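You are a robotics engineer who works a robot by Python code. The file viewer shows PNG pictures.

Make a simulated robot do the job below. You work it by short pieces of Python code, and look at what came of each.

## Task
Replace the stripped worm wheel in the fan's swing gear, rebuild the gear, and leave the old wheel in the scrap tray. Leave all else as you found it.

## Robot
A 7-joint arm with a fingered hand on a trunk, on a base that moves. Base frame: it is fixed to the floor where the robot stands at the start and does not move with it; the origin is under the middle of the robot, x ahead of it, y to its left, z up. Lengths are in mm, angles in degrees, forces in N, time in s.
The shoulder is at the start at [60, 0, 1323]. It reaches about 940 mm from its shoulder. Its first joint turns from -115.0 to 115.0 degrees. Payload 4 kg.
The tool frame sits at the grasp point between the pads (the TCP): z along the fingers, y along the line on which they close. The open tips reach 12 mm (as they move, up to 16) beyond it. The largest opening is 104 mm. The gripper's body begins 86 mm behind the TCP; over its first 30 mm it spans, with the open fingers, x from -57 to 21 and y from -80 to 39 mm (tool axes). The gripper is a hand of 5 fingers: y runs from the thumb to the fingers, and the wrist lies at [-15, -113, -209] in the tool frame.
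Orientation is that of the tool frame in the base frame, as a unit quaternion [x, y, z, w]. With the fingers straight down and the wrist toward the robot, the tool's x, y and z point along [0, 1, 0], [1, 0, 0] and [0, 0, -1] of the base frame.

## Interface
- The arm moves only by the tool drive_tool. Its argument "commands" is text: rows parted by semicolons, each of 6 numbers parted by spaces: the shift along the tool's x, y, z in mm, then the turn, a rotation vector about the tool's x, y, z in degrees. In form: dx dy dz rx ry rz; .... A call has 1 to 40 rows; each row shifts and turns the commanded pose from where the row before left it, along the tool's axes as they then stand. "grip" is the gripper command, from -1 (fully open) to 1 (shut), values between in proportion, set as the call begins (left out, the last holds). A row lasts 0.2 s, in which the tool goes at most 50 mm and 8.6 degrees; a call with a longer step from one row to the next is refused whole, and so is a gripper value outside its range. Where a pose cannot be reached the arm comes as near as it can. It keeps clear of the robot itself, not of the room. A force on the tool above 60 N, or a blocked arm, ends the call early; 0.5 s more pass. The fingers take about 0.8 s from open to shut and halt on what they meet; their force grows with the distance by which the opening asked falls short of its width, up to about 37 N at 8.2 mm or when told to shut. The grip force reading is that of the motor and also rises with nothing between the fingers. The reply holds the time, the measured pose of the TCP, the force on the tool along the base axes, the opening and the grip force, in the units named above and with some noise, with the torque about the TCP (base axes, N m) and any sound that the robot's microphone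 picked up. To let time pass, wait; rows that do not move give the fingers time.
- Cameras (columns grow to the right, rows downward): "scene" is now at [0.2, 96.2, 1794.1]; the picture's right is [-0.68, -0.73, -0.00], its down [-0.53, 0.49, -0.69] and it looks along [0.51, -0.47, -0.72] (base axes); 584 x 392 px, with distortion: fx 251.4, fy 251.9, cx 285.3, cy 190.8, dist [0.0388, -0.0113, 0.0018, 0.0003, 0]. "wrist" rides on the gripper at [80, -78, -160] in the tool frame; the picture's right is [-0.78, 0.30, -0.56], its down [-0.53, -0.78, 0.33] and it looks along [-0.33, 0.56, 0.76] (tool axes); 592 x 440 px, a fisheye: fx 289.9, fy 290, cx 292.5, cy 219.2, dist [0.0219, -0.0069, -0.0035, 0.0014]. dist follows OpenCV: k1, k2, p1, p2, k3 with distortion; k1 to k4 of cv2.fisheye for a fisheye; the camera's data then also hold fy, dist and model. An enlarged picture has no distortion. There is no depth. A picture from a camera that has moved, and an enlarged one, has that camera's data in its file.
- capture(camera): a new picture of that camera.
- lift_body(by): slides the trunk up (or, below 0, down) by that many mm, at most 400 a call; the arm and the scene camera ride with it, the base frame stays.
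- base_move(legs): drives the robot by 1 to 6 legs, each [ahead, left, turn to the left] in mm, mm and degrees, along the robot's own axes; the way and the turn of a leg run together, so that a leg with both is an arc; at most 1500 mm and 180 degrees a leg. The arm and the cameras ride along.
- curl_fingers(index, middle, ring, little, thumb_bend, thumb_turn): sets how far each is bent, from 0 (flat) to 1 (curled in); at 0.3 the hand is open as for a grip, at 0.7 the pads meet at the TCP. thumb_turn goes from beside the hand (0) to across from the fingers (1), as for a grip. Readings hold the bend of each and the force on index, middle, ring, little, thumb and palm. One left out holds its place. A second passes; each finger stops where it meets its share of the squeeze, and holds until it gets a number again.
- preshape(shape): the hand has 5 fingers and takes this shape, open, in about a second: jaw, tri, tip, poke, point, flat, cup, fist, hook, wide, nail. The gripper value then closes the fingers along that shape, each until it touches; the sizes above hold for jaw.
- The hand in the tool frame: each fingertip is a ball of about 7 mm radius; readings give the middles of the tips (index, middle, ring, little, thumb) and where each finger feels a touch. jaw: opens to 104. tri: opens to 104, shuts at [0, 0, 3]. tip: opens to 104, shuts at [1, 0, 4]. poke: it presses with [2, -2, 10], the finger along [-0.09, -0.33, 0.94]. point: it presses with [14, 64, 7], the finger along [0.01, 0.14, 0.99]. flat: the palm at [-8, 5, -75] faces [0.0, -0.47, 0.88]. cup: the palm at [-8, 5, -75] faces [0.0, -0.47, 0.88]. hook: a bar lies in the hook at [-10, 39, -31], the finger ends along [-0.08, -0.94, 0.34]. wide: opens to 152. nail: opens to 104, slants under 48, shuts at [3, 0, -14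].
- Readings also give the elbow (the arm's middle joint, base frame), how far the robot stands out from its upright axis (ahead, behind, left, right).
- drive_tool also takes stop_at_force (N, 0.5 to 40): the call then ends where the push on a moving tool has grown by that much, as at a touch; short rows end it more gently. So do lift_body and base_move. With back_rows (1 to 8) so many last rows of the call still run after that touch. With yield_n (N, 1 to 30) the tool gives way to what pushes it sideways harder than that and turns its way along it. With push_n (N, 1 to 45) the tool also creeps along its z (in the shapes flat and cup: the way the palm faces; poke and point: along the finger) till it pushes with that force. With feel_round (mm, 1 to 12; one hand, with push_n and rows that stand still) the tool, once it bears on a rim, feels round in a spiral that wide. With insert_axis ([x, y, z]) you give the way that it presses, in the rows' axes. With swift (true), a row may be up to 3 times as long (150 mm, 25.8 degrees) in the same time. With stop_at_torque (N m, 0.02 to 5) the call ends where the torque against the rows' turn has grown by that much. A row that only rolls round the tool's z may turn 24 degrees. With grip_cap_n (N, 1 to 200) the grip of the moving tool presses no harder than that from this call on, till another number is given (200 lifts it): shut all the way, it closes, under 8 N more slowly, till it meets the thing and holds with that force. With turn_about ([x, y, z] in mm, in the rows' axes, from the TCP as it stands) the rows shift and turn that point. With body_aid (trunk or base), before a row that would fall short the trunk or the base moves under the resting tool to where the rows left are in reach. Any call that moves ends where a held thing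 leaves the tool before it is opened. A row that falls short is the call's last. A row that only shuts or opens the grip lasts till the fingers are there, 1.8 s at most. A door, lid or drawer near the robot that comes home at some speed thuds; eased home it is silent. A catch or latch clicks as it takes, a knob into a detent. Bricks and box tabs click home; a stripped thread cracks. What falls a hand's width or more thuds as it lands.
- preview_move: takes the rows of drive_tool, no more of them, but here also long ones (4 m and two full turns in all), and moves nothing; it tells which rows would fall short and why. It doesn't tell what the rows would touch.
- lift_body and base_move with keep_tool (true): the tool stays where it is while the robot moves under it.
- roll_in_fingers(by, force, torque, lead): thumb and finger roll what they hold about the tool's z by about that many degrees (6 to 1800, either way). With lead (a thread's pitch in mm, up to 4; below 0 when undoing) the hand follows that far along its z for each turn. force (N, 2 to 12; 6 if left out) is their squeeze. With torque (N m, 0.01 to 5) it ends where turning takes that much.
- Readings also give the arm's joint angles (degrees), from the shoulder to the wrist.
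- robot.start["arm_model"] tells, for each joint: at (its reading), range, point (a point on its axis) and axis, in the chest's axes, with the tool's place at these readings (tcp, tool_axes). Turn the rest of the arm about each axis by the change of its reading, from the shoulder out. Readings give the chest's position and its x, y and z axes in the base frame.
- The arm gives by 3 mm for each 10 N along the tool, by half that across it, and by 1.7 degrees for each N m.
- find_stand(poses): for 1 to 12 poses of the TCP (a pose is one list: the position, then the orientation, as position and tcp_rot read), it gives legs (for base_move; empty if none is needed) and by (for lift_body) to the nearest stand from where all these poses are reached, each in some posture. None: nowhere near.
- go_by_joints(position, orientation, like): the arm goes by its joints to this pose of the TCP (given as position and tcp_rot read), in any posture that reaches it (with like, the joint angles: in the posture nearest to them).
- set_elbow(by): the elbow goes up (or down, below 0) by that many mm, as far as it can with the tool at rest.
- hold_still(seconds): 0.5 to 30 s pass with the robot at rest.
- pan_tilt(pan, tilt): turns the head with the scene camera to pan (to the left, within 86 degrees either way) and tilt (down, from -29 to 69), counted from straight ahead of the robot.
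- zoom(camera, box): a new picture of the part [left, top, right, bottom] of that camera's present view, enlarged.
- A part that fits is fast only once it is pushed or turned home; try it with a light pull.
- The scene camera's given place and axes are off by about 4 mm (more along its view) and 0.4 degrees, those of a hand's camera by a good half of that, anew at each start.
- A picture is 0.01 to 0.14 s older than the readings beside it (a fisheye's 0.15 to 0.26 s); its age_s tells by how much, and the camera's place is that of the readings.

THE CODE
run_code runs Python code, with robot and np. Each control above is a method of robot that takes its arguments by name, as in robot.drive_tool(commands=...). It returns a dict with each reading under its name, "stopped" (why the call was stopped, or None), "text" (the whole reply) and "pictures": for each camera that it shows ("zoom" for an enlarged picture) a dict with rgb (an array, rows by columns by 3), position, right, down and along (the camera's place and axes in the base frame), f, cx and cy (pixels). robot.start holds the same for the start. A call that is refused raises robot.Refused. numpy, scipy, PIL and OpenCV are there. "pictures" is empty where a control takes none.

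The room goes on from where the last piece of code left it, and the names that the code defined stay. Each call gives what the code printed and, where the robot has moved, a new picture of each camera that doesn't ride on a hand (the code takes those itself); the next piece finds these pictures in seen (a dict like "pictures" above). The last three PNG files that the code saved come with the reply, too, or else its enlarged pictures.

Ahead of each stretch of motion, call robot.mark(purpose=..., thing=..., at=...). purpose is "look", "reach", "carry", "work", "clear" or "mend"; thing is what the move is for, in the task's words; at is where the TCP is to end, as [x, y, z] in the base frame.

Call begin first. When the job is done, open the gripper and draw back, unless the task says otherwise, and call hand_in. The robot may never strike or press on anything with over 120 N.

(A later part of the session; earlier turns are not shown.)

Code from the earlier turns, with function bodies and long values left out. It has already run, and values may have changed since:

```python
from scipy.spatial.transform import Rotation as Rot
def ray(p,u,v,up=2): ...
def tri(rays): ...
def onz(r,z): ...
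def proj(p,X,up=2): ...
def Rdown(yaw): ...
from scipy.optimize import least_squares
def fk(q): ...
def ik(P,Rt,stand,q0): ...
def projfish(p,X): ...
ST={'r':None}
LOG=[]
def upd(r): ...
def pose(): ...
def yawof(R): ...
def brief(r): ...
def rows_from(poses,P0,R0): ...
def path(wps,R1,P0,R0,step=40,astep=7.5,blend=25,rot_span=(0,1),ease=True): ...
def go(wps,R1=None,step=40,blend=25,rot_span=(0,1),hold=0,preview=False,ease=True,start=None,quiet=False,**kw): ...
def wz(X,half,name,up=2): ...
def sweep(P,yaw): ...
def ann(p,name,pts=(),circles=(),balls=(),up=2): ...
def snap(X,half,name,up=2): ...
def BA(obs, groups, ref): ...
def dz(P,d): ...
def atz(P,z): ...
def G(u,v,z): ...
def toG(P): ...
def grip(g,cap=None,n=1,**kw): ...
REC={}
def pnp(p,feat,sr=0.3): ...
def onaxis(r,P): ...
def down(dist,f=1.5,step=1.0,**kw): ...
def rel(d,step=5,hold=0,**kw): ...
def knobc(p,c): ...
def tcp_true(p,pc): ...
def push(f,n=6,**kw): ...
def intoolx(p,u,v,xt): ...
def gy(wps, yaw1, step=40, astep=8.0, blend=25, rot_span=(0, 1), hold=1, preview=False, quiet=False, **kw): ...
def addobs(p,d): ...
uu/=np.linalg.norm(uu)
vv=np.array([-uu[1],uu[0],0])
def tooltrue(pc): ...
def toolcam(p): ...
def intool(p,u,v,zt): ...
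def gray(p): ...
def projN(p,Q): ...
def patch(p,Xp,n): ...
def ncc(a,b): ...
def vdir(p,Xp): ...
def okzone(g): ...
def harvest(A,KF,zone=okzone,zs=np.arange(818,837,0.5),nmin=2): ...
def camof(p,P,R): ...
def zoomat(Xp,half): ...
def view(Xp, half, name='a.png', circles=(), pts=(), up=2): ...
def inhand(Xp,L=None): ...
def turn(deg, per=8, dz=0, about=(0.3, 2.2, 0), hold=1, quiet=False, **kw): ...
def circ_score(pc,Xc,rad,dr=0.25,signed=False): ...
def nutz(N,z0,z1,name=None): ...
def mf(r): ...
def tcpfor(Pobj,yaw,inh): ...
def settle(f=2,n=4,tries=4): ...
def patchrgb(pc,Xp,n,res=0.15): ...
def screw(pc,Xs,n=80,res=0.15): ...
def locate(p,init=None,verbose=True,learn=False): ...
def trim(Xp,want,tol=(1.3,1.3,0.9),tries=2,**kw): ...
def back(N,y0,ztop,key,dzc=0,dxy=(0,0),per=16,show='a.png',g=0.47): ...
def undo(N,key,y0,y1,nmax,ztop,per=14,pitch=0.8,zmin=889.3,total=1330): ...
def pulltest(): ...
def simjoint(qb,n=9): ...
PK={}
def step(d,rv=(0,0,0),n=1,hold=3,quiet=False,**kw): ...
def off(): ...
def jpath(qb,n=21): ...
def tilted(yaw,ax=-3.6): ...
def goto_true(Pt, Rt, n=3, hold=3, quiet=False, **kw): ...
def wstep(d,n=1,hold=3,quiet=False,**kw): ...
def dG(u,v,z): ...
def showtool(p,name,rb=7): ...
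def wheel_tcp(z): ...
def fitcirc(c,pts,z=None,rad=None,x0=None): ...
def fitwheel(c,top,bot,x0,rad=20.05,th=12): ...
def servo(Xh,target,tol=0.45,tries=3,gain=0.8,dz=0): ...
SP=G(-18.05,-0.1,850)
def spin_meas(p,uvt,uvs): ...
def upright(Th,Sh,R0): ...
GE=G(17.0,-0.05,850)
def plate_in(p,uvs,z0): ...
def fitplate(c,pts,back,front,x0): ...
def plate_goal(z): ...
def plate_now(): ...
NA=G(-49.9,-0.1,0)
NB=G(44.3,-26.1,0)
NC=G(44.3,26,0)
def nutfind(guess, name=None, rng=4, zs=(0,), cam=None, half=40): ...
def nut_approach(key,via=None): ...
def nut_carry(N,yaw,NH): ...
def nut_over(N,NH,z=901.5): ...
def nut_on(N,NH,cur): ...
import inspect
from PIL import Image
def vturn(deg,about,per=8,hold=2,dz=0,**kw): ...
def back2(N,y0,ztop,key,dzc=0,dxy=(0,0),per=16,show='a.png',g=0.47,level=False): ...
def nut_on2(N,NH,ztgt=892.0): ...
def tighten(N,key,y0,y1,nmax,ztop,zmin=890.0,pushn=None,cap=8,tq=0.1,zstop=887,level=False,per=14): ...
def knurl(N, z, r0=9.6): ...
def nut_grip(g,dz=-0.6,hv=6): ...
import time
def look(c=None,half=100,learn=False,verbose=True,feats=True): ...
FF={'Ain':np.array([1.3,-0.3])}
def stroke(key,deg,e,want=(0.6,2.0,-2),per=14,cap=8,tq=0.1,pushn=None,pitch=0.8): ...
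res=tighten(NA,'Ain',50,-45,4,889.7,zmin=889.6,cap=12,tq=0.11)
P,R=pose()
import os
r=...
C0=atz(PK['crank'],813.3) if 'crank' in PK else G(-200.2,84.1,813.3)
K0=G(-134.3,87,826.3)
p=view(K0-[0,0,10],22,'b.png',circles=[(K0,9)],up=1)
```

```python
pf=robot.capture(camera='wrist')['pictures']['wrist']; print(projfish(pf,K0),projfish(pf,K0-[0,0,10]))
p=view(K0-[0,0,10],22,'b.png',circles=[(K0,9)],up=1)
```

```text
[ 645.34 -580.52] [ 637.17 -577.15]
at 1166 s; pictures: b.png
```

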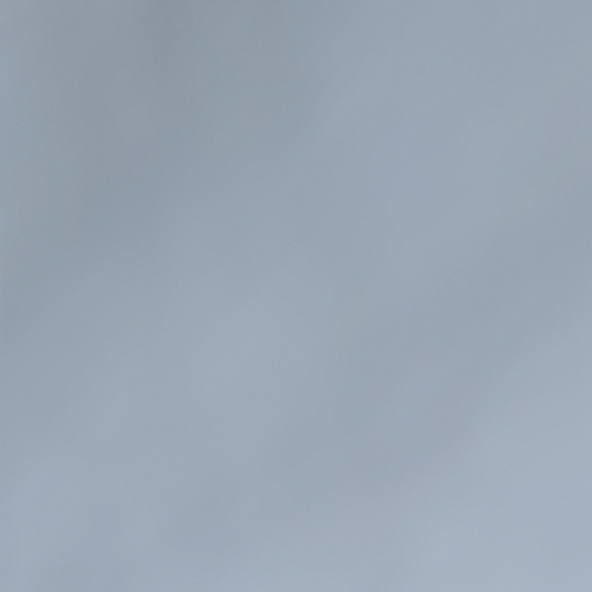

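```python
print(K0, G(0,0,0), G(10,0,830), toG(PK['knob']), toG(PK['crank']), toG(PK['pin']))
p=view(PK['knob']-[0,0,10],22,'b.png',circles=[(PK['knob'],9)],up=1)
```

```text
[ 903.15   72.99 1639.6 ] [797.19 -46.92 813.3 ] [ 795.7   -56.81 1643.3 ] [ 65.84   2.89 826.3 ] [  0.    0.  813.8] [  7.51   4.8  822.3 ]
at 1166 s; pictures: b.png
```

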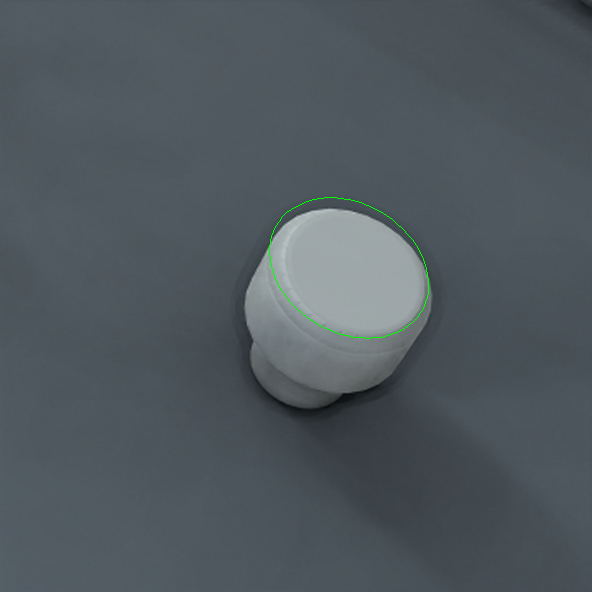

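```python
C0=atz(NA,0)+49.9*uu+0.1*vv
print(C0,toG(NB),toG(NC),toG(SP),toG(GE),toG(PK['crank']),toG(PK['knob']))
L=look()
def discfind(guess,r_list,name=None,rng=3,cam=None,half=40,zs=(0,)):
    P,R=pose(); p=zoomat(guess,half); gray(p)
    Pc,Rc=(P,R) if cam is None else (cam['Pt'],cam['Rt']); pc=camof(p,Pc,Rc)
    def sc(c,w): return sum(circ_score(pc,c+[0,0,dz],rr,w) for rr,dz in r_list)
    g=np.array(guess,float); best=max(((sc(g+[a,b,0],0.45),a,b) for a in np.arange(-rng,rng+.1,0.5) for b in np.arange(-rng,rng+.1,0.5)))
    g=g+[best[1],best[2],0]; best=max(((sc(g+[a,b,0],0.2),a,b) for a in np.arange(-0.6,0.61,0.15) for b in np.arange(-0.6,0.61,0.15)))
    g=g+[best[1],best[2],0]
    if name: ann(pc,name,circles=[(g+[0,0,dz],rr) for rr,dz in r_list],up=1)
    return g,Rc.inv().apply(g-Pc),best[0],pc
p=view(atz(PK['crank'],813.3),22,'a.png',up=1); pc=p['c']
top=[(196,280),(210,240),(250,215),(300,208),(350,217),(400,243),(470,335),(462,380),(420,410),(360,420),(300,406),(240,368),(205,320)]
for z in (812.3,813.3,814.3): c,rr,res=fitcirc(pc,top,z=z); print(z,toG(c),rr,res)
bot=[(180,350),(195,395),(230,435),(280,465),(340,478),(400,470),(450,440),(475,395)]
c,rr,res=fitcirc(pc,bot,z=802.3); print('bottom',toG(c),rr,res)
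for z in (820.3,821.3,822.3): print(toG(onz(ray(pc,439,271),z)))
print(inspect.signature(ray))
```

```text
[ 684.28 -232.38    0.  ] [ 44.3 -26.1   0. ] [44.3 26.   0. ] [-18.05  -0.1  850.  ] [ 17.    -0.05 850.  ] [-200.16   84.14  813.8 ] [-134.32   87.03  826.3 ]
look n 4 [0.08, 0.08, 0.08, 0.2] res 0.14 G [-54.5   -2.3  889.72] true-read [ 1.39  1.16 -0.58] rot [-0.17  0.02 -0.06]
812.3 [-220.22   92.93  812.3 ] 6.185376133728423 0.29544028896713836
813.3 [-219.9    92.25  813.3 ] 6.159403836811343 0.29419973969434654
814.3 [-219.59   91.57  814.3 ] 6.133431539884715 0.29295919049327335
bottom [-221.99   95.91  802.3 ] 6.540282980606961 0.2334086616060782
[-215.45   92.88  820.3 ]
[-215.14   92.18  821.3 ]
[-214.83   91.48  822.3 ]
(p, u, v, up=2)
at 1166 s; pictures: a.png
```

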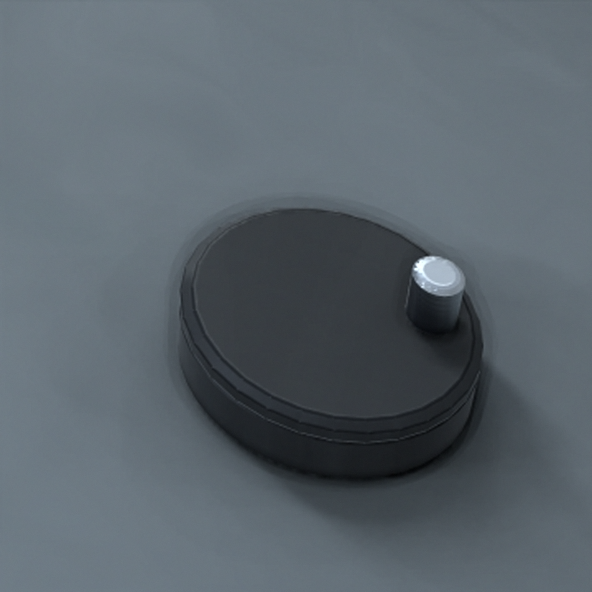

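```python
X2=lambda pts:[(2*a,2*b) for a,b in pts]
for z in (812.3,813.3,814.3): c,rr,res=fitcirc(pc,X2(top),z=z); print(z,toG(c),rr,res)
c,rr,res=fitcirc(pc,X2(bot),z=802.3); print('bottom',toG(c),rr,res)
for z in (820.3,821.3,822.3): print(toG(onz(ray(pc,439,271,up=1),z)))
for z in (812.3,813.3,814.3): print('pin foot',toG(onz(ray(pc,433,314,up=1),z)))
p=view(atz(GE,882),16,'a.png',circles=[(atz(GE,885),2.2),(atz(GE,876.2),3.4)],up=1)
Image.fromarray(robot.capture(camera='wrist')['pictures']['wrist']['rgb']).save('b.png')
```

```text
812.3 [-199.68   85.24  812.3 ] 12.69298251276574 0.7196654270424734
813.3 [-199.45   84.6   813.3 ] 12.639684879169957 0.7166435630746246
814.3 [-199.22   83.95  814.3 ] 12.586387245558132 0.7136216990440314
bottom [-199.57   84.95  802.3 ] 13.818010468122823 0.29121170282758335
[-192.64   90.8   820.3 ]
[-192.43   90.11  821.3 ]
[-192.22   89.42  822.3 ]
pin foot [-192.43   90.87  812.3 ]
pin foot [-192.23   90.2   813.3 ]
pin foot [-192.03   89.53  814.3 ]
at 1166 s; pictures: a.png, b.png
```

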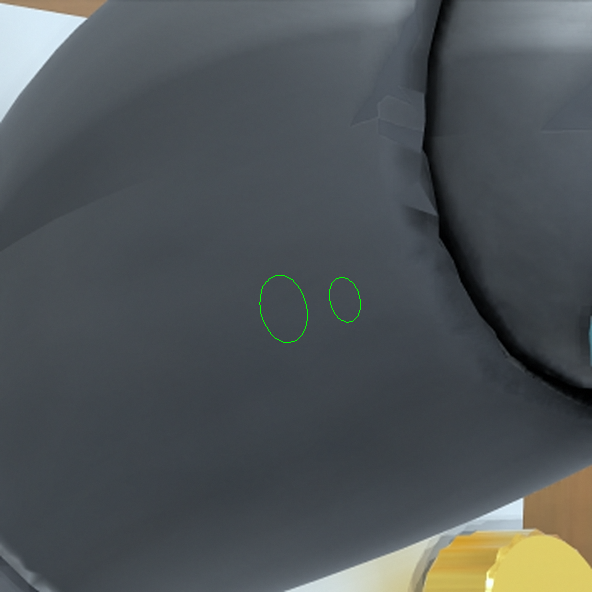

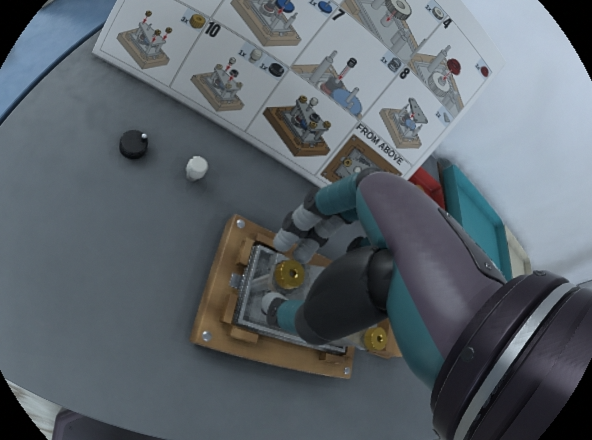

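```python
seen_=set()
for r in LOG:
    if r.get('shape')=='tri' and r['gripper_force']<1 and round(r['width']/2) not in seen_:
        seen_.add(round(r['width']/2)); print(r['width'],r['fingertips'][0],r['fingertips'][1],r['fingertips'][4])
for r in LOG:
    if r.get('shape') in('tri','tip') and 'touch' in r:
        t=[x for x in r['touch'] if x and x[2]>9]
        if t: print(r['t'],r['shape'],r['width'],r['position'],r['touch'],r['fingertips'][0],r['fingertips'][4],r['contact_force'])
CR=G(-199.5,84.8,813.2)
P,R=pose()
gy([atz(P,930),atz(CR,930),atz(CR,834)],38.5,ax=-1.0,blend=40,hold=3,rot_span=(0.15,0.85),preview=True)
Image.fromarray(robot.capture(camera='wrist')['pictures']['wrist']['rgb']).save('b.png')
```

```text
99.9 [8.4, 57.5, 2.6] [-8.6, 53.6, 3.5] [0.1, -58.5, 2.0]
31.2 [9.3, 24.5, 3.6] [-9.5, 24.1, 4.0] [0.3, -24.4, 2.7]
35.1 [9.5, 24.6, 4.3] [-9.7, 23.8, 4.1] [1.1, -24.4, 3.6]
34.8 [9.1, 24.7, 4.1] [-9.4, 23.2, 4.5] [0.1, -23.8, 2.7]
28.7 [8.8, 20.3, 5.2] [-8.3, 20.7, 4.0] [-0.8, -22.6, 3.5]
29.9 [8.6, 20.7, 4.2] [-9.4, 20.7, 3.5] [-0.1, -22.0, 2.9]
26.5 [9.0, 21.1, 3.8] [-7.9, 21.1, 4.5] [-0.1, -21.5, 3.4]
74.3 [7.9, 44.1, 4.0] [-9.0, 44.6, 3.9] [-0.2, -44.7, 3.1]
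68.8 [9.3, 41.2, 4.3] [-8.5, 41.4, 4.4] [-0.3, -41.9, 3.6]
59.5 [9.0, 37.8, 4.0] [-8.0, 37.6, 4.3] [-0.1, -38.2, 2.9]
95.3 [7.6, 55.4, 4.1] [-8.8, 54.0, 5.1] [0.1, -58.8, 2.2]
66.0 [9.1, 40.8, 3.9] [-9.0, 40.7, 4.2] [-0.6, -40.5, 3.0]
73.0 [8.1, 43.6, 4.8] [-7.7, 42.7, 4.4] [0.0, -44.1, 3.8]
188.2 tri 9.4 [690.2, -188.6, 900.1] [[5.8, 11.2, 11.4], [-5.3, 9.5, 10.7], None, None, [-2.3, -6.5, 10.8]] [8.3, 10.9, 3.1] [-0.5, -4.8, 2.2] [0.5, -0.5, 3.1]
281.9 tri 29.0 [718.5, -26.0, 811.9] [[12.0, 19.9, 11.4], None, None, None, None] [8.0, 20.1, 2.8] [0.9, -13.6, 1.3] [0.4, 0.9, 0.2]
395.6 tri 30.0 [675.6, -103.7, 811.4] [[11.2, 22.0, 11.8], None, None, None, None] [8.5, 20.9, 3.9] [0.4, -15.1, 1.3] [0.1, 0.0, 1.3]
405.6 tri 29.4 [703.3, -278.1, 888.9] [None, None, None, None, [4.0, -25.8, 12.5]] [8.4, 23.3, 3.9] [-0.2, -22.8, 2.7] [-1.0, -0.2, 0.5]
504.7 tri 30.3 [731.1, -103.2, 812.0] [[12.3, 21.0, 11.3], None, None, None, None] [9.5, 21.2, 3.4] [1.5, -14.6, 1.1] [-0.3, 0.4, 2.0]
558.6 tri 9.5 [685.1, -213.4, 870.2] [[4.2, 6.9, 10.2], [-4.0, 10.5, 11.3], None, None, [-1.0, -4.3, 1.2]] [7.7, 6.3, 3.3] [0.0, -8.4, 0.4] [2.4, 0.2, -1.6]
888.2 tri 31.1 [678.1, -103.6, 812.1] [None, None, None, None, [4.0, -27.3, 12.2]] [8.9, 22.6, 3.5] [0.3, -23.5, 2.7] [-0.8, -0.1, 2.0]
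16 every row is in reach
fingertips at the last pose, as now bent (base frame): [[810.0, -28.0, 830.0], [821.0, -42.0, 830.0], [808.0, -73.0, 890.0], [814.0, -82.0, 895.0], [781.0, -62.0, 831.0]]
at 1166 s; pictures: scene, b.png
```

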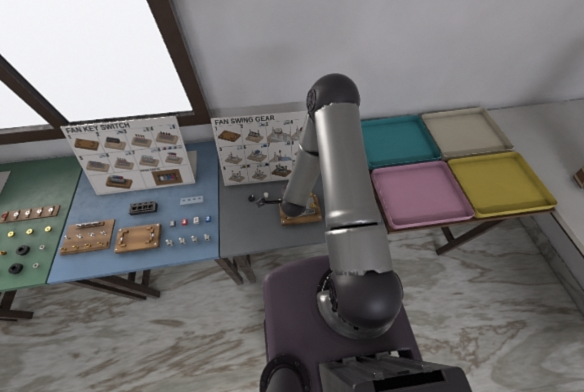

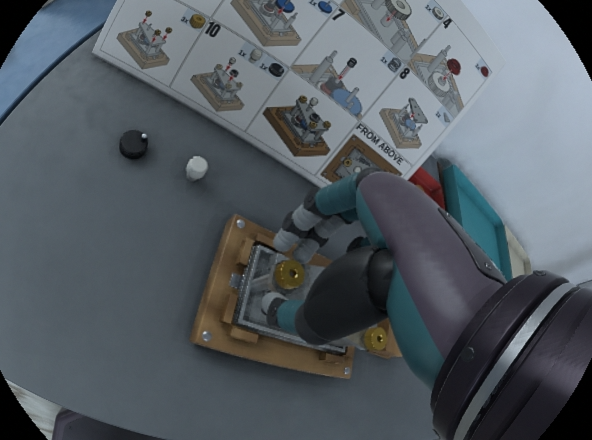

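```python
robot.mark(purpose='reach',thing='crank',at=list(atz(CR,812)))
P,R=pose()
r=gy([atz(P,935),atz(CR,935),atz(CR,838)],38.5,ax=-0.5,blend=40,hold=3,rot_span=(0.15,0.85),grip=0.22); print(r['joint angles'])
CRL=[(12.6,0),(13.9,-1.4)]
g,e,s,pc=discfind(atz(CR,811),CRL,'a.png',rng=6,half=45); print(toG(g),e,s)
```

```text
t 1169.4 P [799.4, -49.2, 837.9] yaw 38.2 tilt(0.5,0.5) F [0.2, -0.4, -0.1] T [0.02, 0.0, 0.01] w 38.8 gf 0.1 ff [0.0, 0.0, 0.0, 0.0, 0.0, 0.1] stop None
    {'mean force': [0.27, -0.17, -0.41], "joints allow a turn about the tool's z of": [190.0, -130.0]}
[4.0, 84.8, 26.2, 84.4, -16.6, -13.1, -37.1]
[-198.14   84.85  811.  ] [ 1.21 -1.65 26.88] 6.0268574
at 1169 s; pictures: scene, a.png
```

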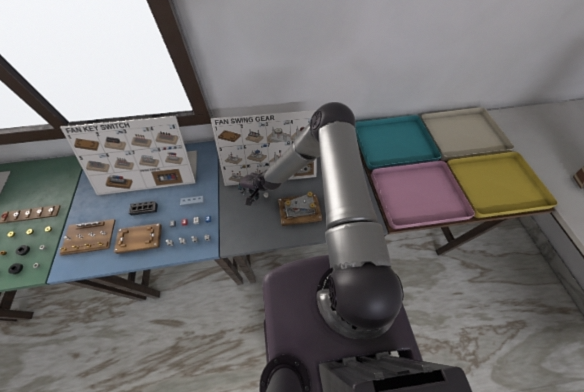

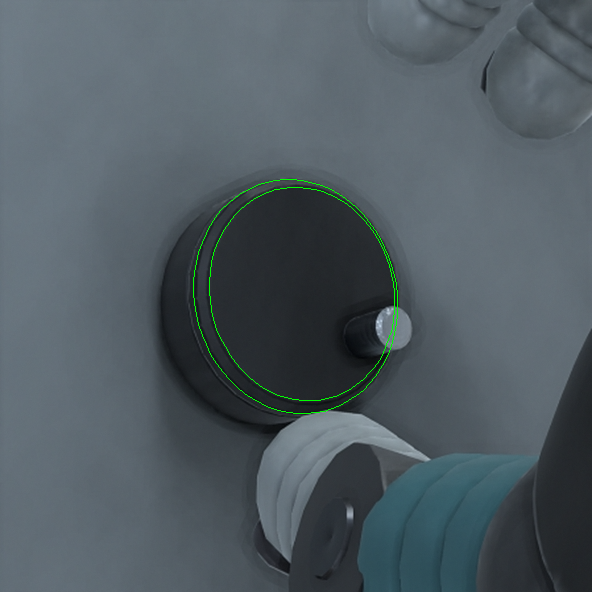

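```python
Rn=tilted(38.5,-0.5); Pn=g-Rn.apply([0.0,0.8,2.6])
r=go([Pn+[0,0,12],Pn],Rn,step=8,hold=3,blend=4)
g2,e,s,pc=discfind(g,CRL,'a.png',rng=3,half=45); print(toG(g2),e,s,r['fingertips'])
```

```text
t 1170.9 P [796.0, -49.8, 813.8] yaw 38.6 tilt(0.4,0.5) F [-0.3, -0.2, -0.8] T [-0.01, 0.0, 0.01] w 38.8 gf 0.1 ff [0.1, 0.0, 0.0, 0.1, 0.0, 0.0] stop None
    {'mean force': [-0.07, -0.13, -0.24], "joints allow a turn about the tool's z of": [170.0, -110.0]}
[-198.21   84.94  811.  ] [-0.41  1.81  2.82] 5.4372454 [[8.9, 27.5, 4.6], [-9.0, 27.1, 3.8], [-25.4, -6.9, -55.9], [-36.0, -7.7, -60.8], [0.1, -27.9, 2.9]]
at 1171 s; pictures: scene, a.png
```

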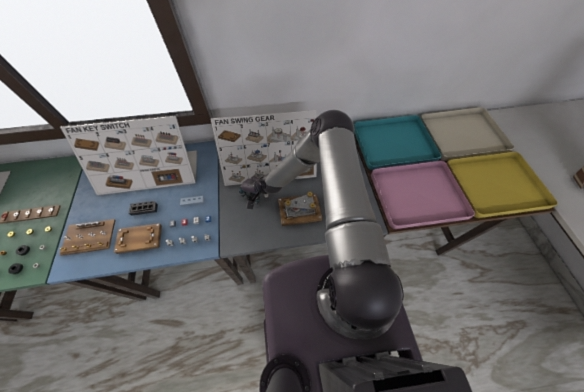

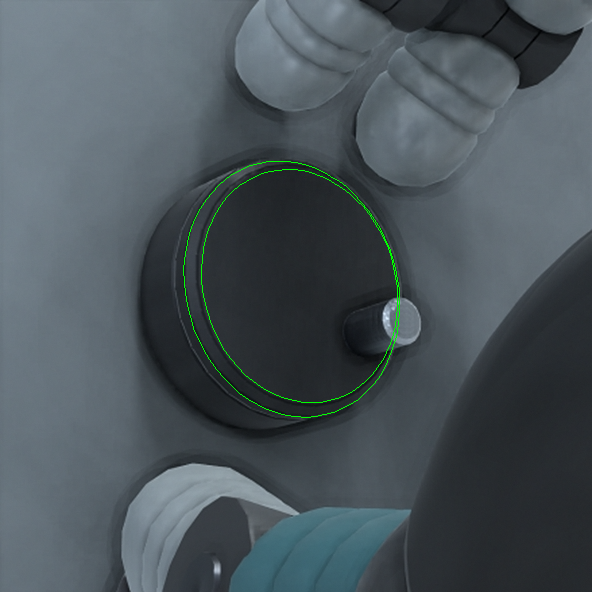

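```python
robot.mark(purpose='work',thing='crank',at=list(pose()[0]-[0,0,1.5]))
r=upd(robot.drive_tool(commands='0 0.6 1.0 0 0 0; 0 0 0 0 0 0; 0 0 0 0 0 0; 0 0 0 0 0 0',push_n=1.5)); brief(r)
r=upd(robot.drive_tool(commands='0 0 0 0 0 0',grip=1,grip_cap_n=8)); brief(r)
CRL=[(12.6,0),(14,-2.8)]
P,R=pose(); g3,e,s,pc=discfind(g2,CRL,'a.png',rng=3,half=45); print(toG(g3),e,s,r['fingertips'])
```

```text
t 1172.0 P [796.0, -50.0, 812.1] yaw 38.6 tilt(0.4,0.5) F [-0.6, 0.0, 2.2] T [0.0, 0.03, 0.01] w 39.1 gf 0.0 ff [0.0, 0.0, 0.1, 0.0, 1.6, 0.1] stop None
    {'mean force': [-0.09, 0.15, 0.79], 'touch': [None, None, None, None, [3.5, -31.4, 12.4]], "joints allow a turn about the tool's z of": [170.0, -110.0]}
t 1172.9 P [796.0, -50.3, 812.4] yaw 38.7 tilt(0.2,0.4) F [-2.2, -1.6, 6.4] T [-0.1, 0.12, 0.01] w 21.2 gf 0.0 ff [0.3, 0.5, 0.0, 0.0, 6.3, 0.0] stop None
    {'mean force': [-0.87, -0.47, 2.98], 'touch': [None, [-6.9, 9.8, 4.7], None, None, [2.7, -26.5, 11.1]], "joints allow a turn about the tool's z of": [170.0, -110.0]}
[-197.67   85.07  811.  ] [-0.48  1.84  1.41] 4.6330614 [[9.0, 14.3, 4.2], [-8.5, 16.6, 3.9], [-25.4, -6.9, -55.9], [-36.0, -7.7, -60.8], [-0.4, -24.0, 3.1]]
at 1173 s; pictures: scene, a.png
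```

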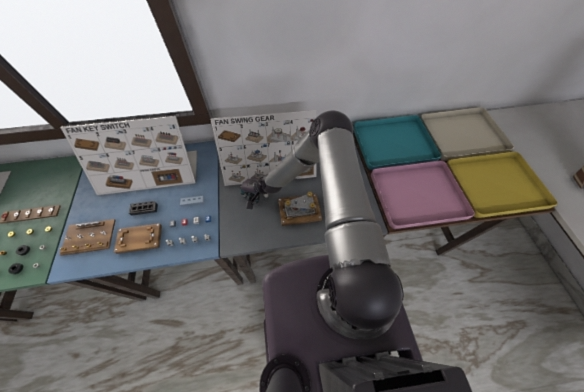

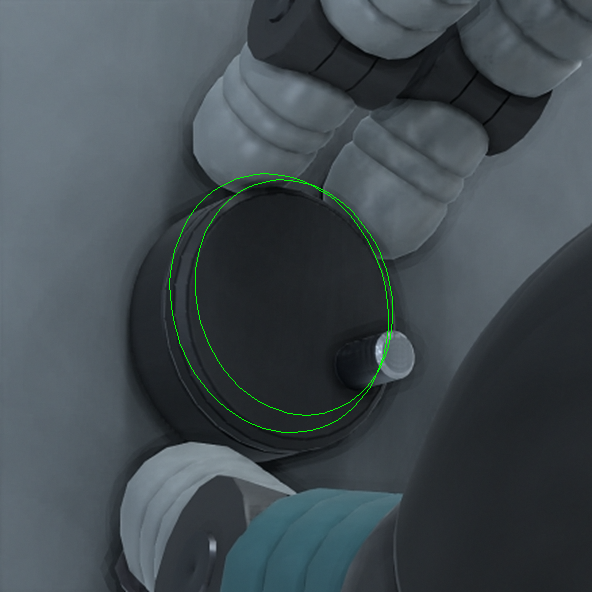

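```python
r=upd(robot.drive_tool(commands='0 0 -0.6 0 0 0; 0 0 0 0 0 0; 0 0 0 0 0 0; 0 0 0 0 0 0; 0 0 0 0 0 0',grip=1,grip_cap_n=8)); brief(r)
P,R=pose(); g3,e,s,pc=discfind(P+R.apply([0,-1.5,1.6]),CRL,'a.png',rng=3,half=45); print(toG(g3),e,s,r['fingertips'])
```

```text
t 1174.2 P [796.3, -50.4, 812.0] yaw 38.6 tilt(-0.1,0.3) F [-1.5, -0.5, 4.9] T [-0.06, 0.12, -0.01] w 19.0 gf 8.5 ff [3.6, 4.0, 0.0, 0.1, 11.3, 0.0] stop None
    {'mean force': [-1.11, -0.75, 3.58], 'touch': [[6.6, 8.8, 3.8], [-7.5, 9.9, 4.0], None, None, [1.6, -19.8, 5.6]], "joints allow a turn about the tool's z of": [170.0, -110.0]}
[-193.66   83.64  810.4 ] [-1.9  -2.25  1.59] 6.133851 [[9.3, 11.2, 4.5], [-9.2, 14.4, 3.9], [-24.3, -6.3, -63.4], [-35.8, -8.0, -68.6], [0.2, -23.1, 2.4]]
at 1174 s; pictures: scene, a.png
```

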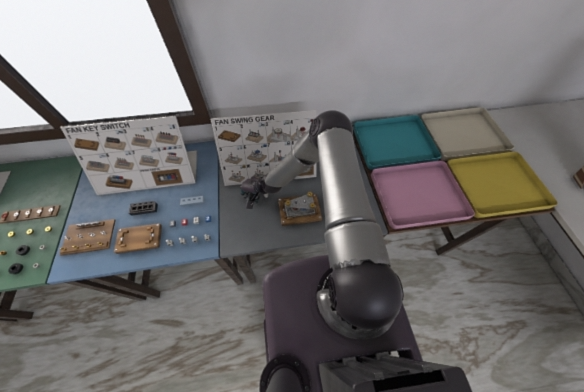

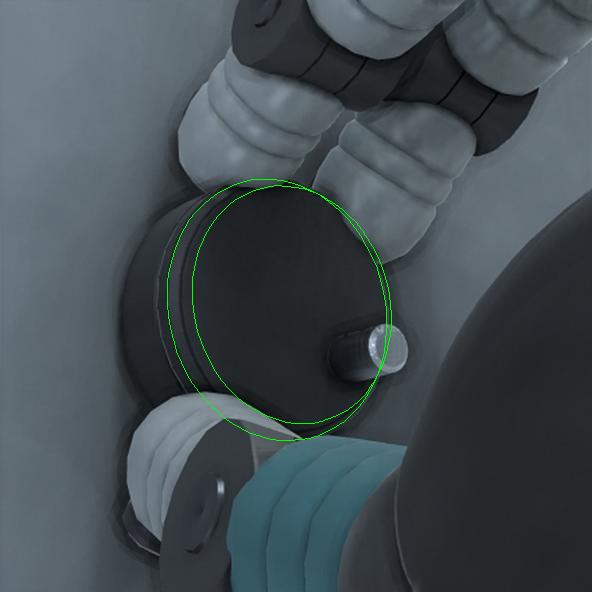

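```python
robot.mark(purpose='carry',thing='crank',at=list(atz(GE,891)))
r=wstep([0,0,14],n=4,hold=3)
P,R=pose(); p=zoomat(P+R.apply([0,-3,2]),36); pc=camof(p,P,R); ann(pc,'a.png',up=2); print(r['fingertips'])
```

```text
t 1175.7 P [796.5, -49.3, 826.5] yaw 38.6 tilt(0.3,0.4) F [0.8, -0.1, 0.1] T [-0.01, 0.03, 0.03] w 18.9 gf 7.8 ff [4.0, 4.3, 0.0, 0.1, 7.9, 0.0] stop None
    {'mean force': [-0.22, 0.47, -0.2], 'touch': [[6.7, 8.2, 4.2], [-6.8, 10.3, 3.8], None, None, [-0.2, -15.7, 3.6]], "joints allow a turn about the tool's z of": [180.0, -120.0]}
[[9.3, 11.2, 4.5], [-9.2, 14.4, 3.9], [-25.0, -5.1, -65.4], [-36.5, -5.5, -70.0], [0.2, -23.1, 2.4]]
at 1176 s; pictures: scene, a.png
```

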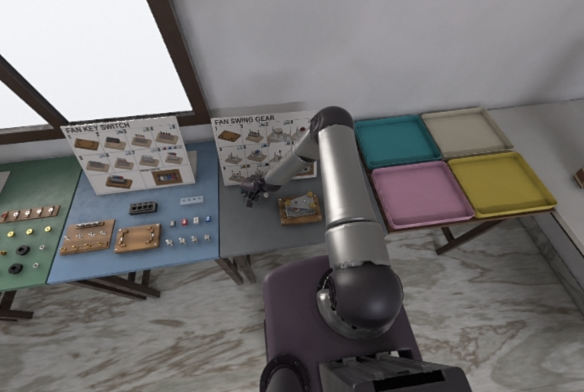

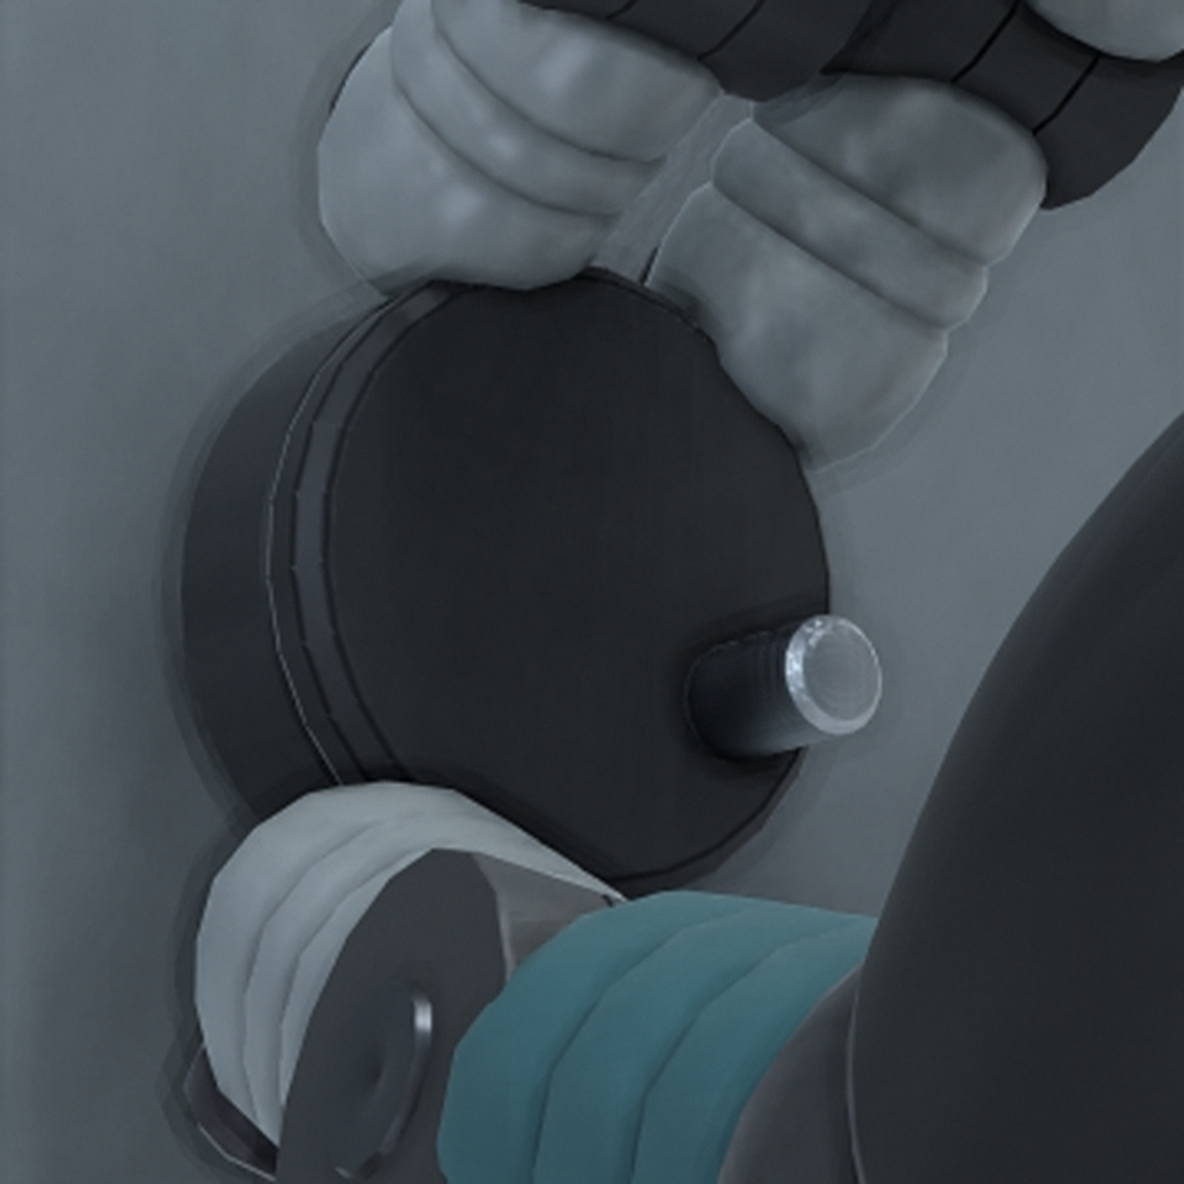

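```python
pts=[(460,290),(400,345),(360,410),(333,490),(327,560),(340,650),(370,725),(405,775),(640,877),(700,865),(750,830),(795,770),(829,600),(822,520),(803,460),(712,345),(660,300),(600,275)]
tc=toolcam(p); rs_=[ray(tc,*q) for q in pts]
def cf(x,z0,free):
    n=np.array([x[3]*free,x[4]*free,1.0]); n/=np.linalg.norm(n); c=np.array([x[0],x[1],z0]); out=[]
    for o,d in rs_:
        X=o+d*((c-o)@n)/(d@n); out.append(np.linalg.norm(X-c)-x[2])
    return np.r_[out,x[3:]*0.1]
for z0 in (0.4,1.4,2.4):
  for free in (0,1):
    s=least_squares(cf,[0,-3,12.6,0,0],args=(z0,free)); print(z0,free,s.x[:3].round(2),np.degrees(s.x[3:]).round(1),np.abs(s.fun).max().round(2))
print('pin top',intool(p,835,672,1.4-8.2),intool(p,835,672,1.4-9),'foot',intool(p,737,700,1.4))
bpts=[(300,335),(240,395),(198,480),(182,580),(188,670),(210,750),(245,820)]
Q=np.array([intool(p,a,b,12.3) for a,b in bpts]); s=least_squares(lambda x:np.linalg.norm(Q[:,:2]-x,axis=1)-13.85,[0,-3]); print('bottom',s.x,np.abs(s.fun).max())
```

```text
0.4 0 [-0.6  -3.29 13.02] [0. 0.] 0.31
0.4 1 [-0.6  -3.29 13.12] [ 1.1 -0.5] 0.31
1.4 0 [-1.11 -2.83 13.1 ] [0. 0.] 0.31
1.4 1 [-1.12 -2.83 13.21] [ 1.1 -0.5] 0.32
2.4 0 [-1.62 -2.38 13.18] [0. 0.] 0.31
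2.4 1 [-1.63 -2.38 13.29] [ 1.1 -0.5] 0.32
pin top [-9.54 -4.77 -6.8 ] [-9.06 -5.15 -7.6 ] foot [-10.06  -4.46   1.4 ]
bottom [-0.59 -2.98] 0.3696249568297887
at 1176 s; pictures: none, as the robot has not moved
```

```python
CH=np.array([-0.9,-2.9,1.4])
P,R=pose(); Rn=tilted(2,-0.5); Ph=atz(GE,901)-Rn.apply(CH)-[1.0,0.5,-0.5]
r=gy([atz(P,935),atz(Ph,935),Ph],2,ax=-0.5,blend=25,hold=3,step=34,rot_span=(0.1,0.9)); print(r['joint angles'])
L=look(); cur=L['Pt']+L['Rt'].apply(CH); print('crank',toG(cur),np.degrees(L['Rt'].apply([0,0,1])[:2]))
p=view(cur-[0,0,8],40,'a.png',circles=[(cur,13.1),(atz(GE,876.2),3.4),(atz(GE,885),2.5),(cur-[0,0,11],13.85)],up=2)
```

```text
t 1180.0 P [683.2, -248.4, 903.7] yaw 2.1 tilt(0.4,-0.1) F [-0.8, 0.6, -0.4] T [-0.01, -0.01, -0.01] w 18.9 gf 7.7 ff [4.1, 4.3, 0.1, 0.1, 7.8, 0.0] stop None
    {'mean force': [0.08, -0.22, 0.05], 'touch': [[7.4, 8.1, 4.4], [-6.7, 10.5, 3.4], None, None, [-0.1, -16.0, 2.7]], "joints allow a turn about the tool's z of": [350.0, -40.0]}
[21.3, 68.7, 14.9, 117.3, -6.8, -38.6, -24.3]
look n 3 [0.08, 0.08, 0.08] res 0.04 G [ 15.62   2.77 902.41] true-read [ 1.5   0.16 -1.29] rot [-0.07  0.1  -0.1 ]
crank [ 17.04   0.09 901.  ] [ 0.31 -0.15]
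at 1180 s; pictures: scene, a.png
```

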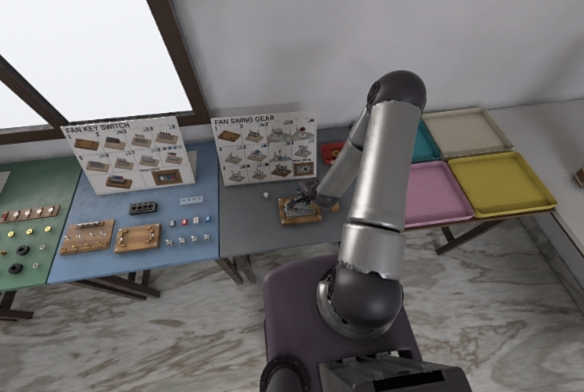

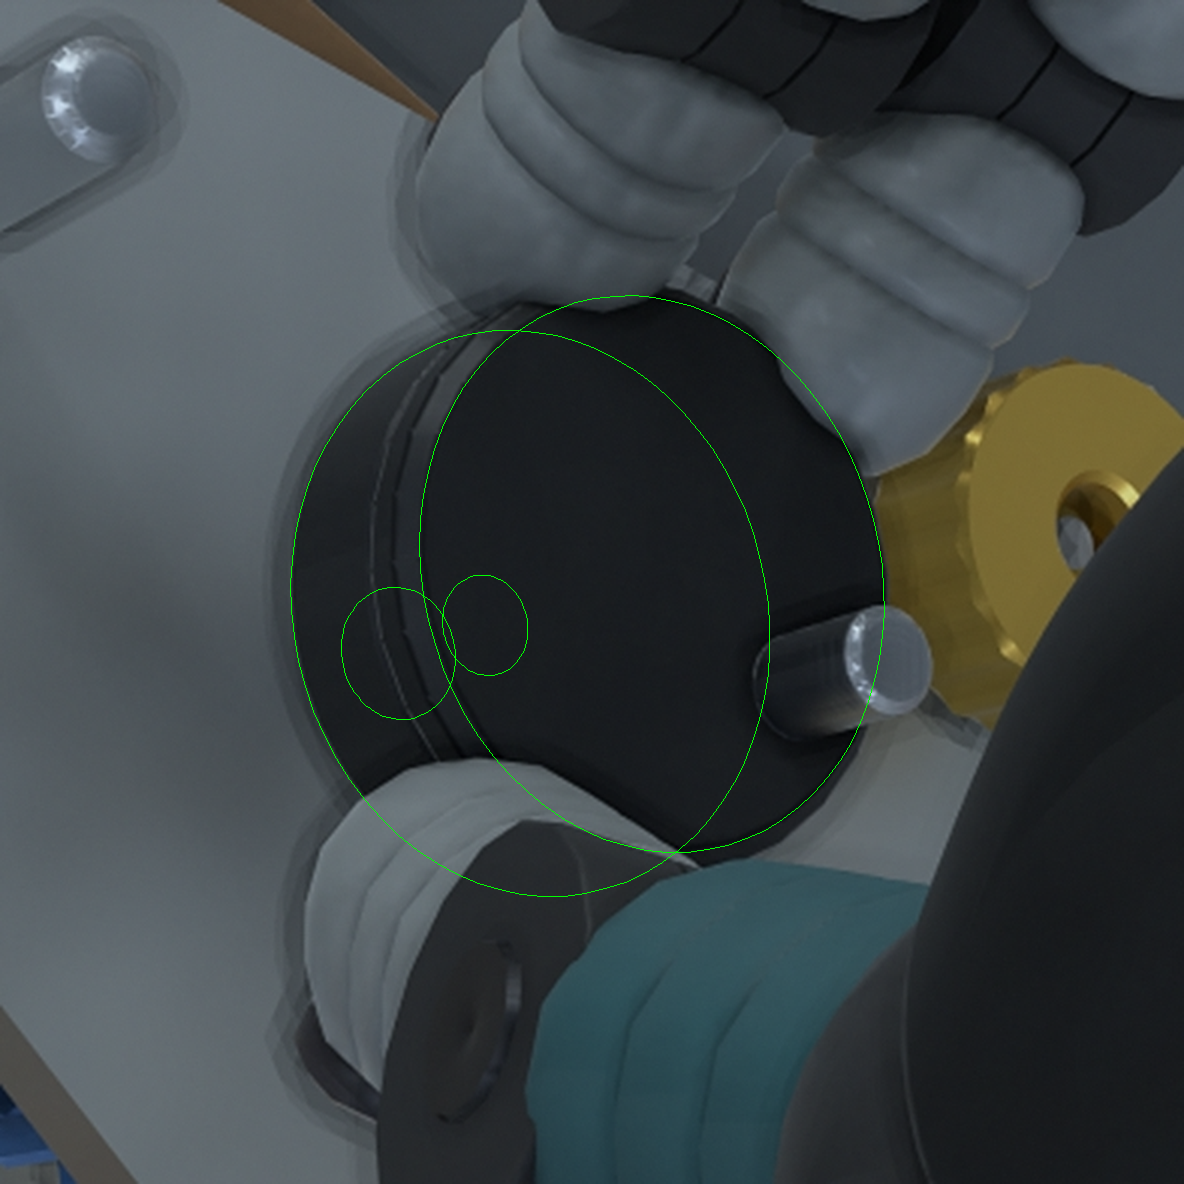

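```python
p=view(atz(SP,888),24,'a.png',circles=[(atz(SP,899.8),2.0),(atz(SP,898.8),3.0),(atz(SP,876.2),3.4)],up=2)
g,e,s=nutfind(atz(NA,889.4),'b.png',rng=2,cam=ST['L']); print(toG(g),s)
```

```text
[-50.12   0.37 889.4 ] 8.615399
at 1180 s; pictures: a.png, b.png
```

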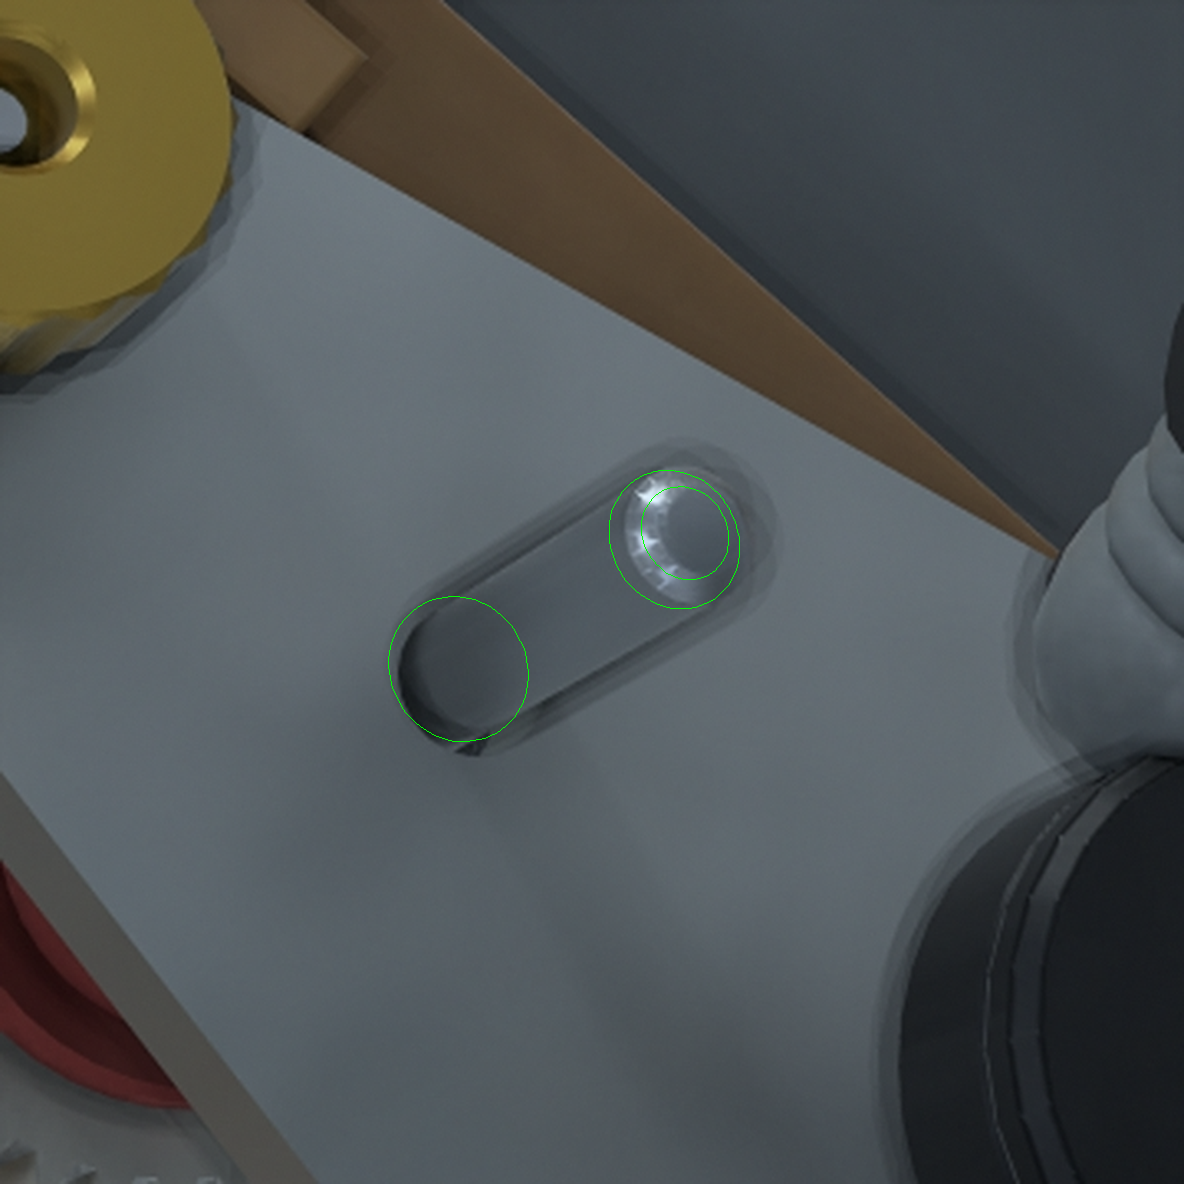

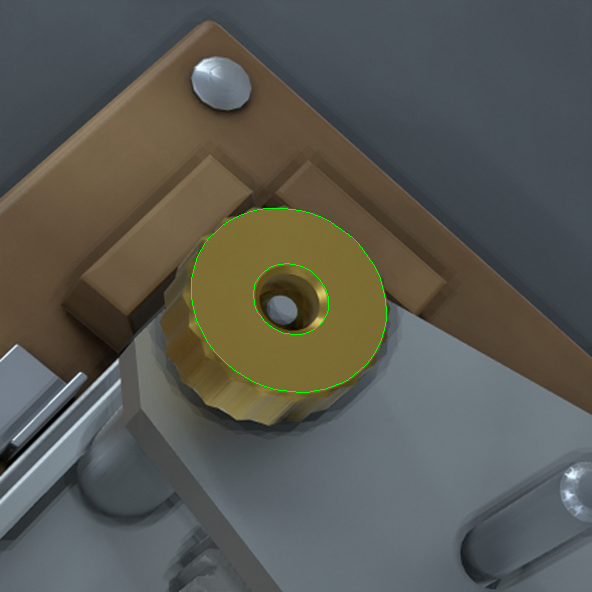

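```python
GE2=G(17.55,0.1,0)
P,R=pose(); e=atz(GE2,cur[2])-cur
ds=[e+[0,0,-1.5]]+[np.array([0,0,-1.25])]*8
rows=['%.3f %.3f %.3f 0 0 0'%tuple(R.inv().apply(d)) for d in ds]+['0 0 0 0 0 0']*3
r=upd(robot.drive_tool(commands='; '.join(rows),stop_at_force=2.5)); brief(r)
time.sleep(0.3)
L=look(); cur=L['Pt']+L['Rt'].apply(CH); print('crank',toG(cur))
p=view(cur-[0,0,5],40,'a.png',circles=[(cur,13.1),(cur-[0,0,11],13.85)],up=2)
```

```text
t 1182.6 P [683.4, -247.7, 891.8] yaw 2.1 tilt(0.4,-0.2) F [0.5, 0.1, 0.6] T [-0.01, -0.01, -0.01] w 19.0 gf 7.9 ff [4.0, 4.4, 0.0, 0.0, 7.8, 0.0] stop None
    {'mean force': [0.03, -0.19, -0.16], 'touch': [[6.9, 7.9, 4.3], [-7.0, 11.0, 3.4], None, None, [-0.4, -16.5, 3.2]], "joints allow a turn about the tool's z of": [350.0, -40.0]}
look n 3 [0.08, 0.08, 0.08] res 0.01 G [ 15.82   2.87 890.48] true-read [ 1.37 -0.75 -1.32] rot [-0.02  0.02 -0.1 ]
crank [ 17.24   0.19 889.07]
at 1183 s; pictures: scene, a.png
```

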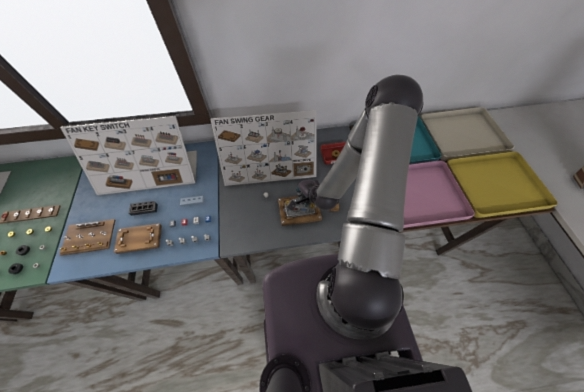

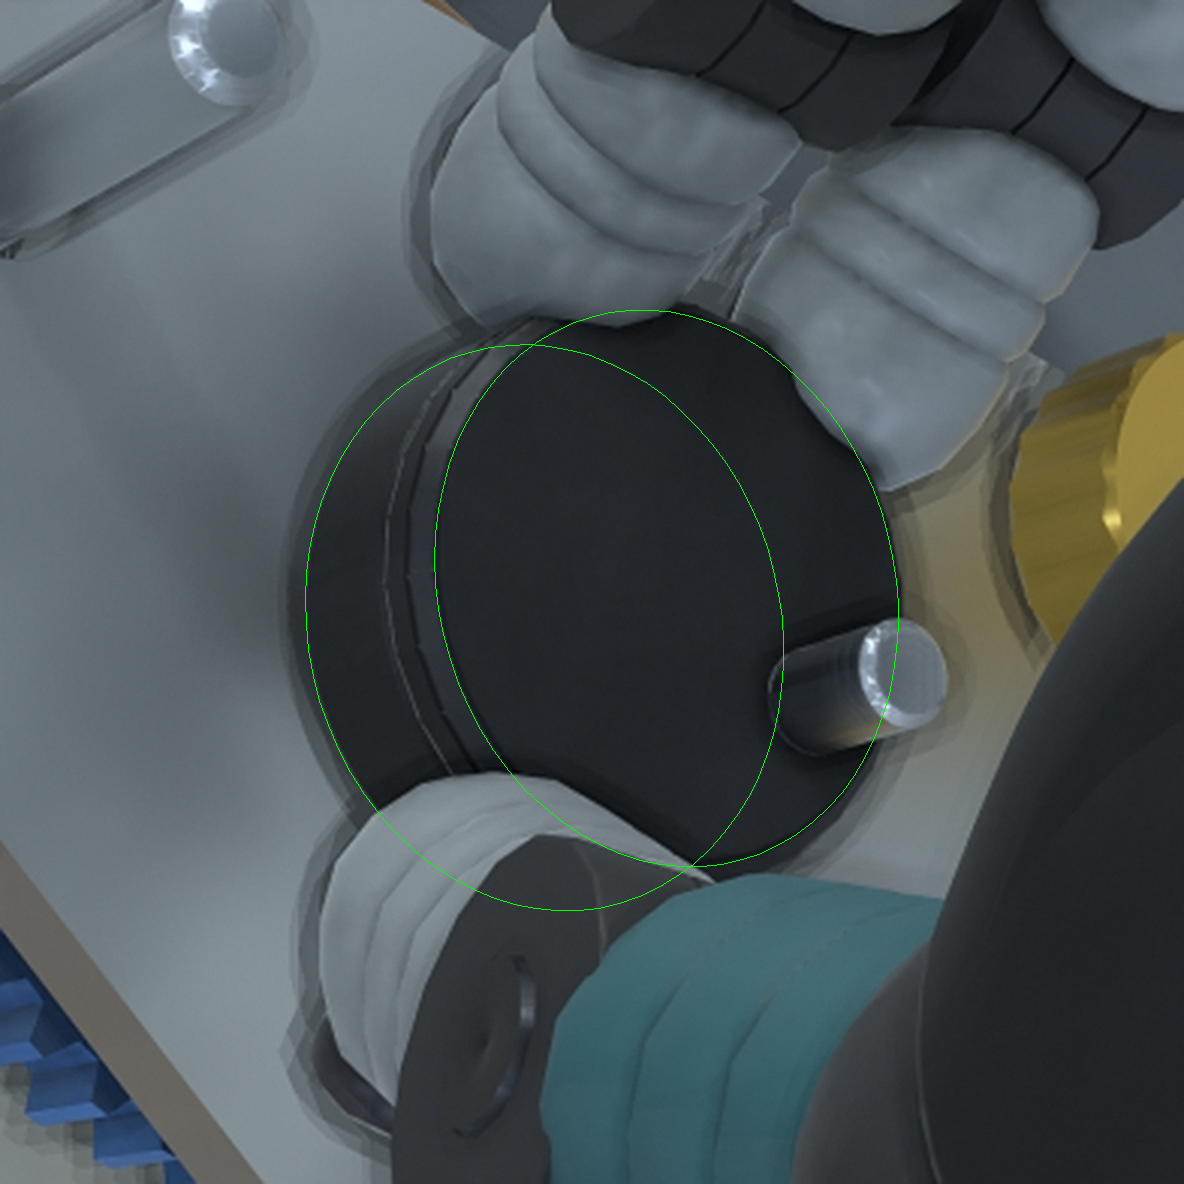

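```python
robot.mark(purpose='work',thing='crank',at=list(pose()[0]-[0,0,1]))
r=upd(robot.drive_tool(commands='; '.join(['0 0 0 0 0 0']*8),grip=1,grip_cap_n=16,push_n=10)); brief(r)
time.sleep(0.3)
L=look(); cur=L['Pt']+L['Rt'].apply(CH); print('crank',toG(cur))
c=atz(G(17.4,0.1,0),888.5)
p=view(c-[0,0,5],40,'a.png',circles=[(c,13.1),(c-[0,0,11],13.85)],up=2)
```

```text
t 1184.9 P [688.2, -245.8, 888.5] yaw 2.1 tilt(1.2,-0.1) F [5.5, 6.3, 10.9] T [-0.06, 0.01, 0.0] w 0.2 gf 11.3 ff [0.0, 0.1, 0.0, 0.0, 13.2, 0.1] stop None
    {'mean force': [2.74, 4.67, 8.43], 'touch': [None, None, None, None, [2.4, 4.6, 1.8]], "joints allow a turn about the tool's z of": [350.0, -40.0], 'heard': 'snap'}
look n 3 [0.08, 0.08, 0.08] res 5.02 G [ 15.67  11.03 884.74] true-read [ 4.66 -3.71 -3.76] rot [-2.44  2.39  1.34]
crank [ 17.21   8.36 883.44]
at 1188 s; pictures: scene, a.png
```

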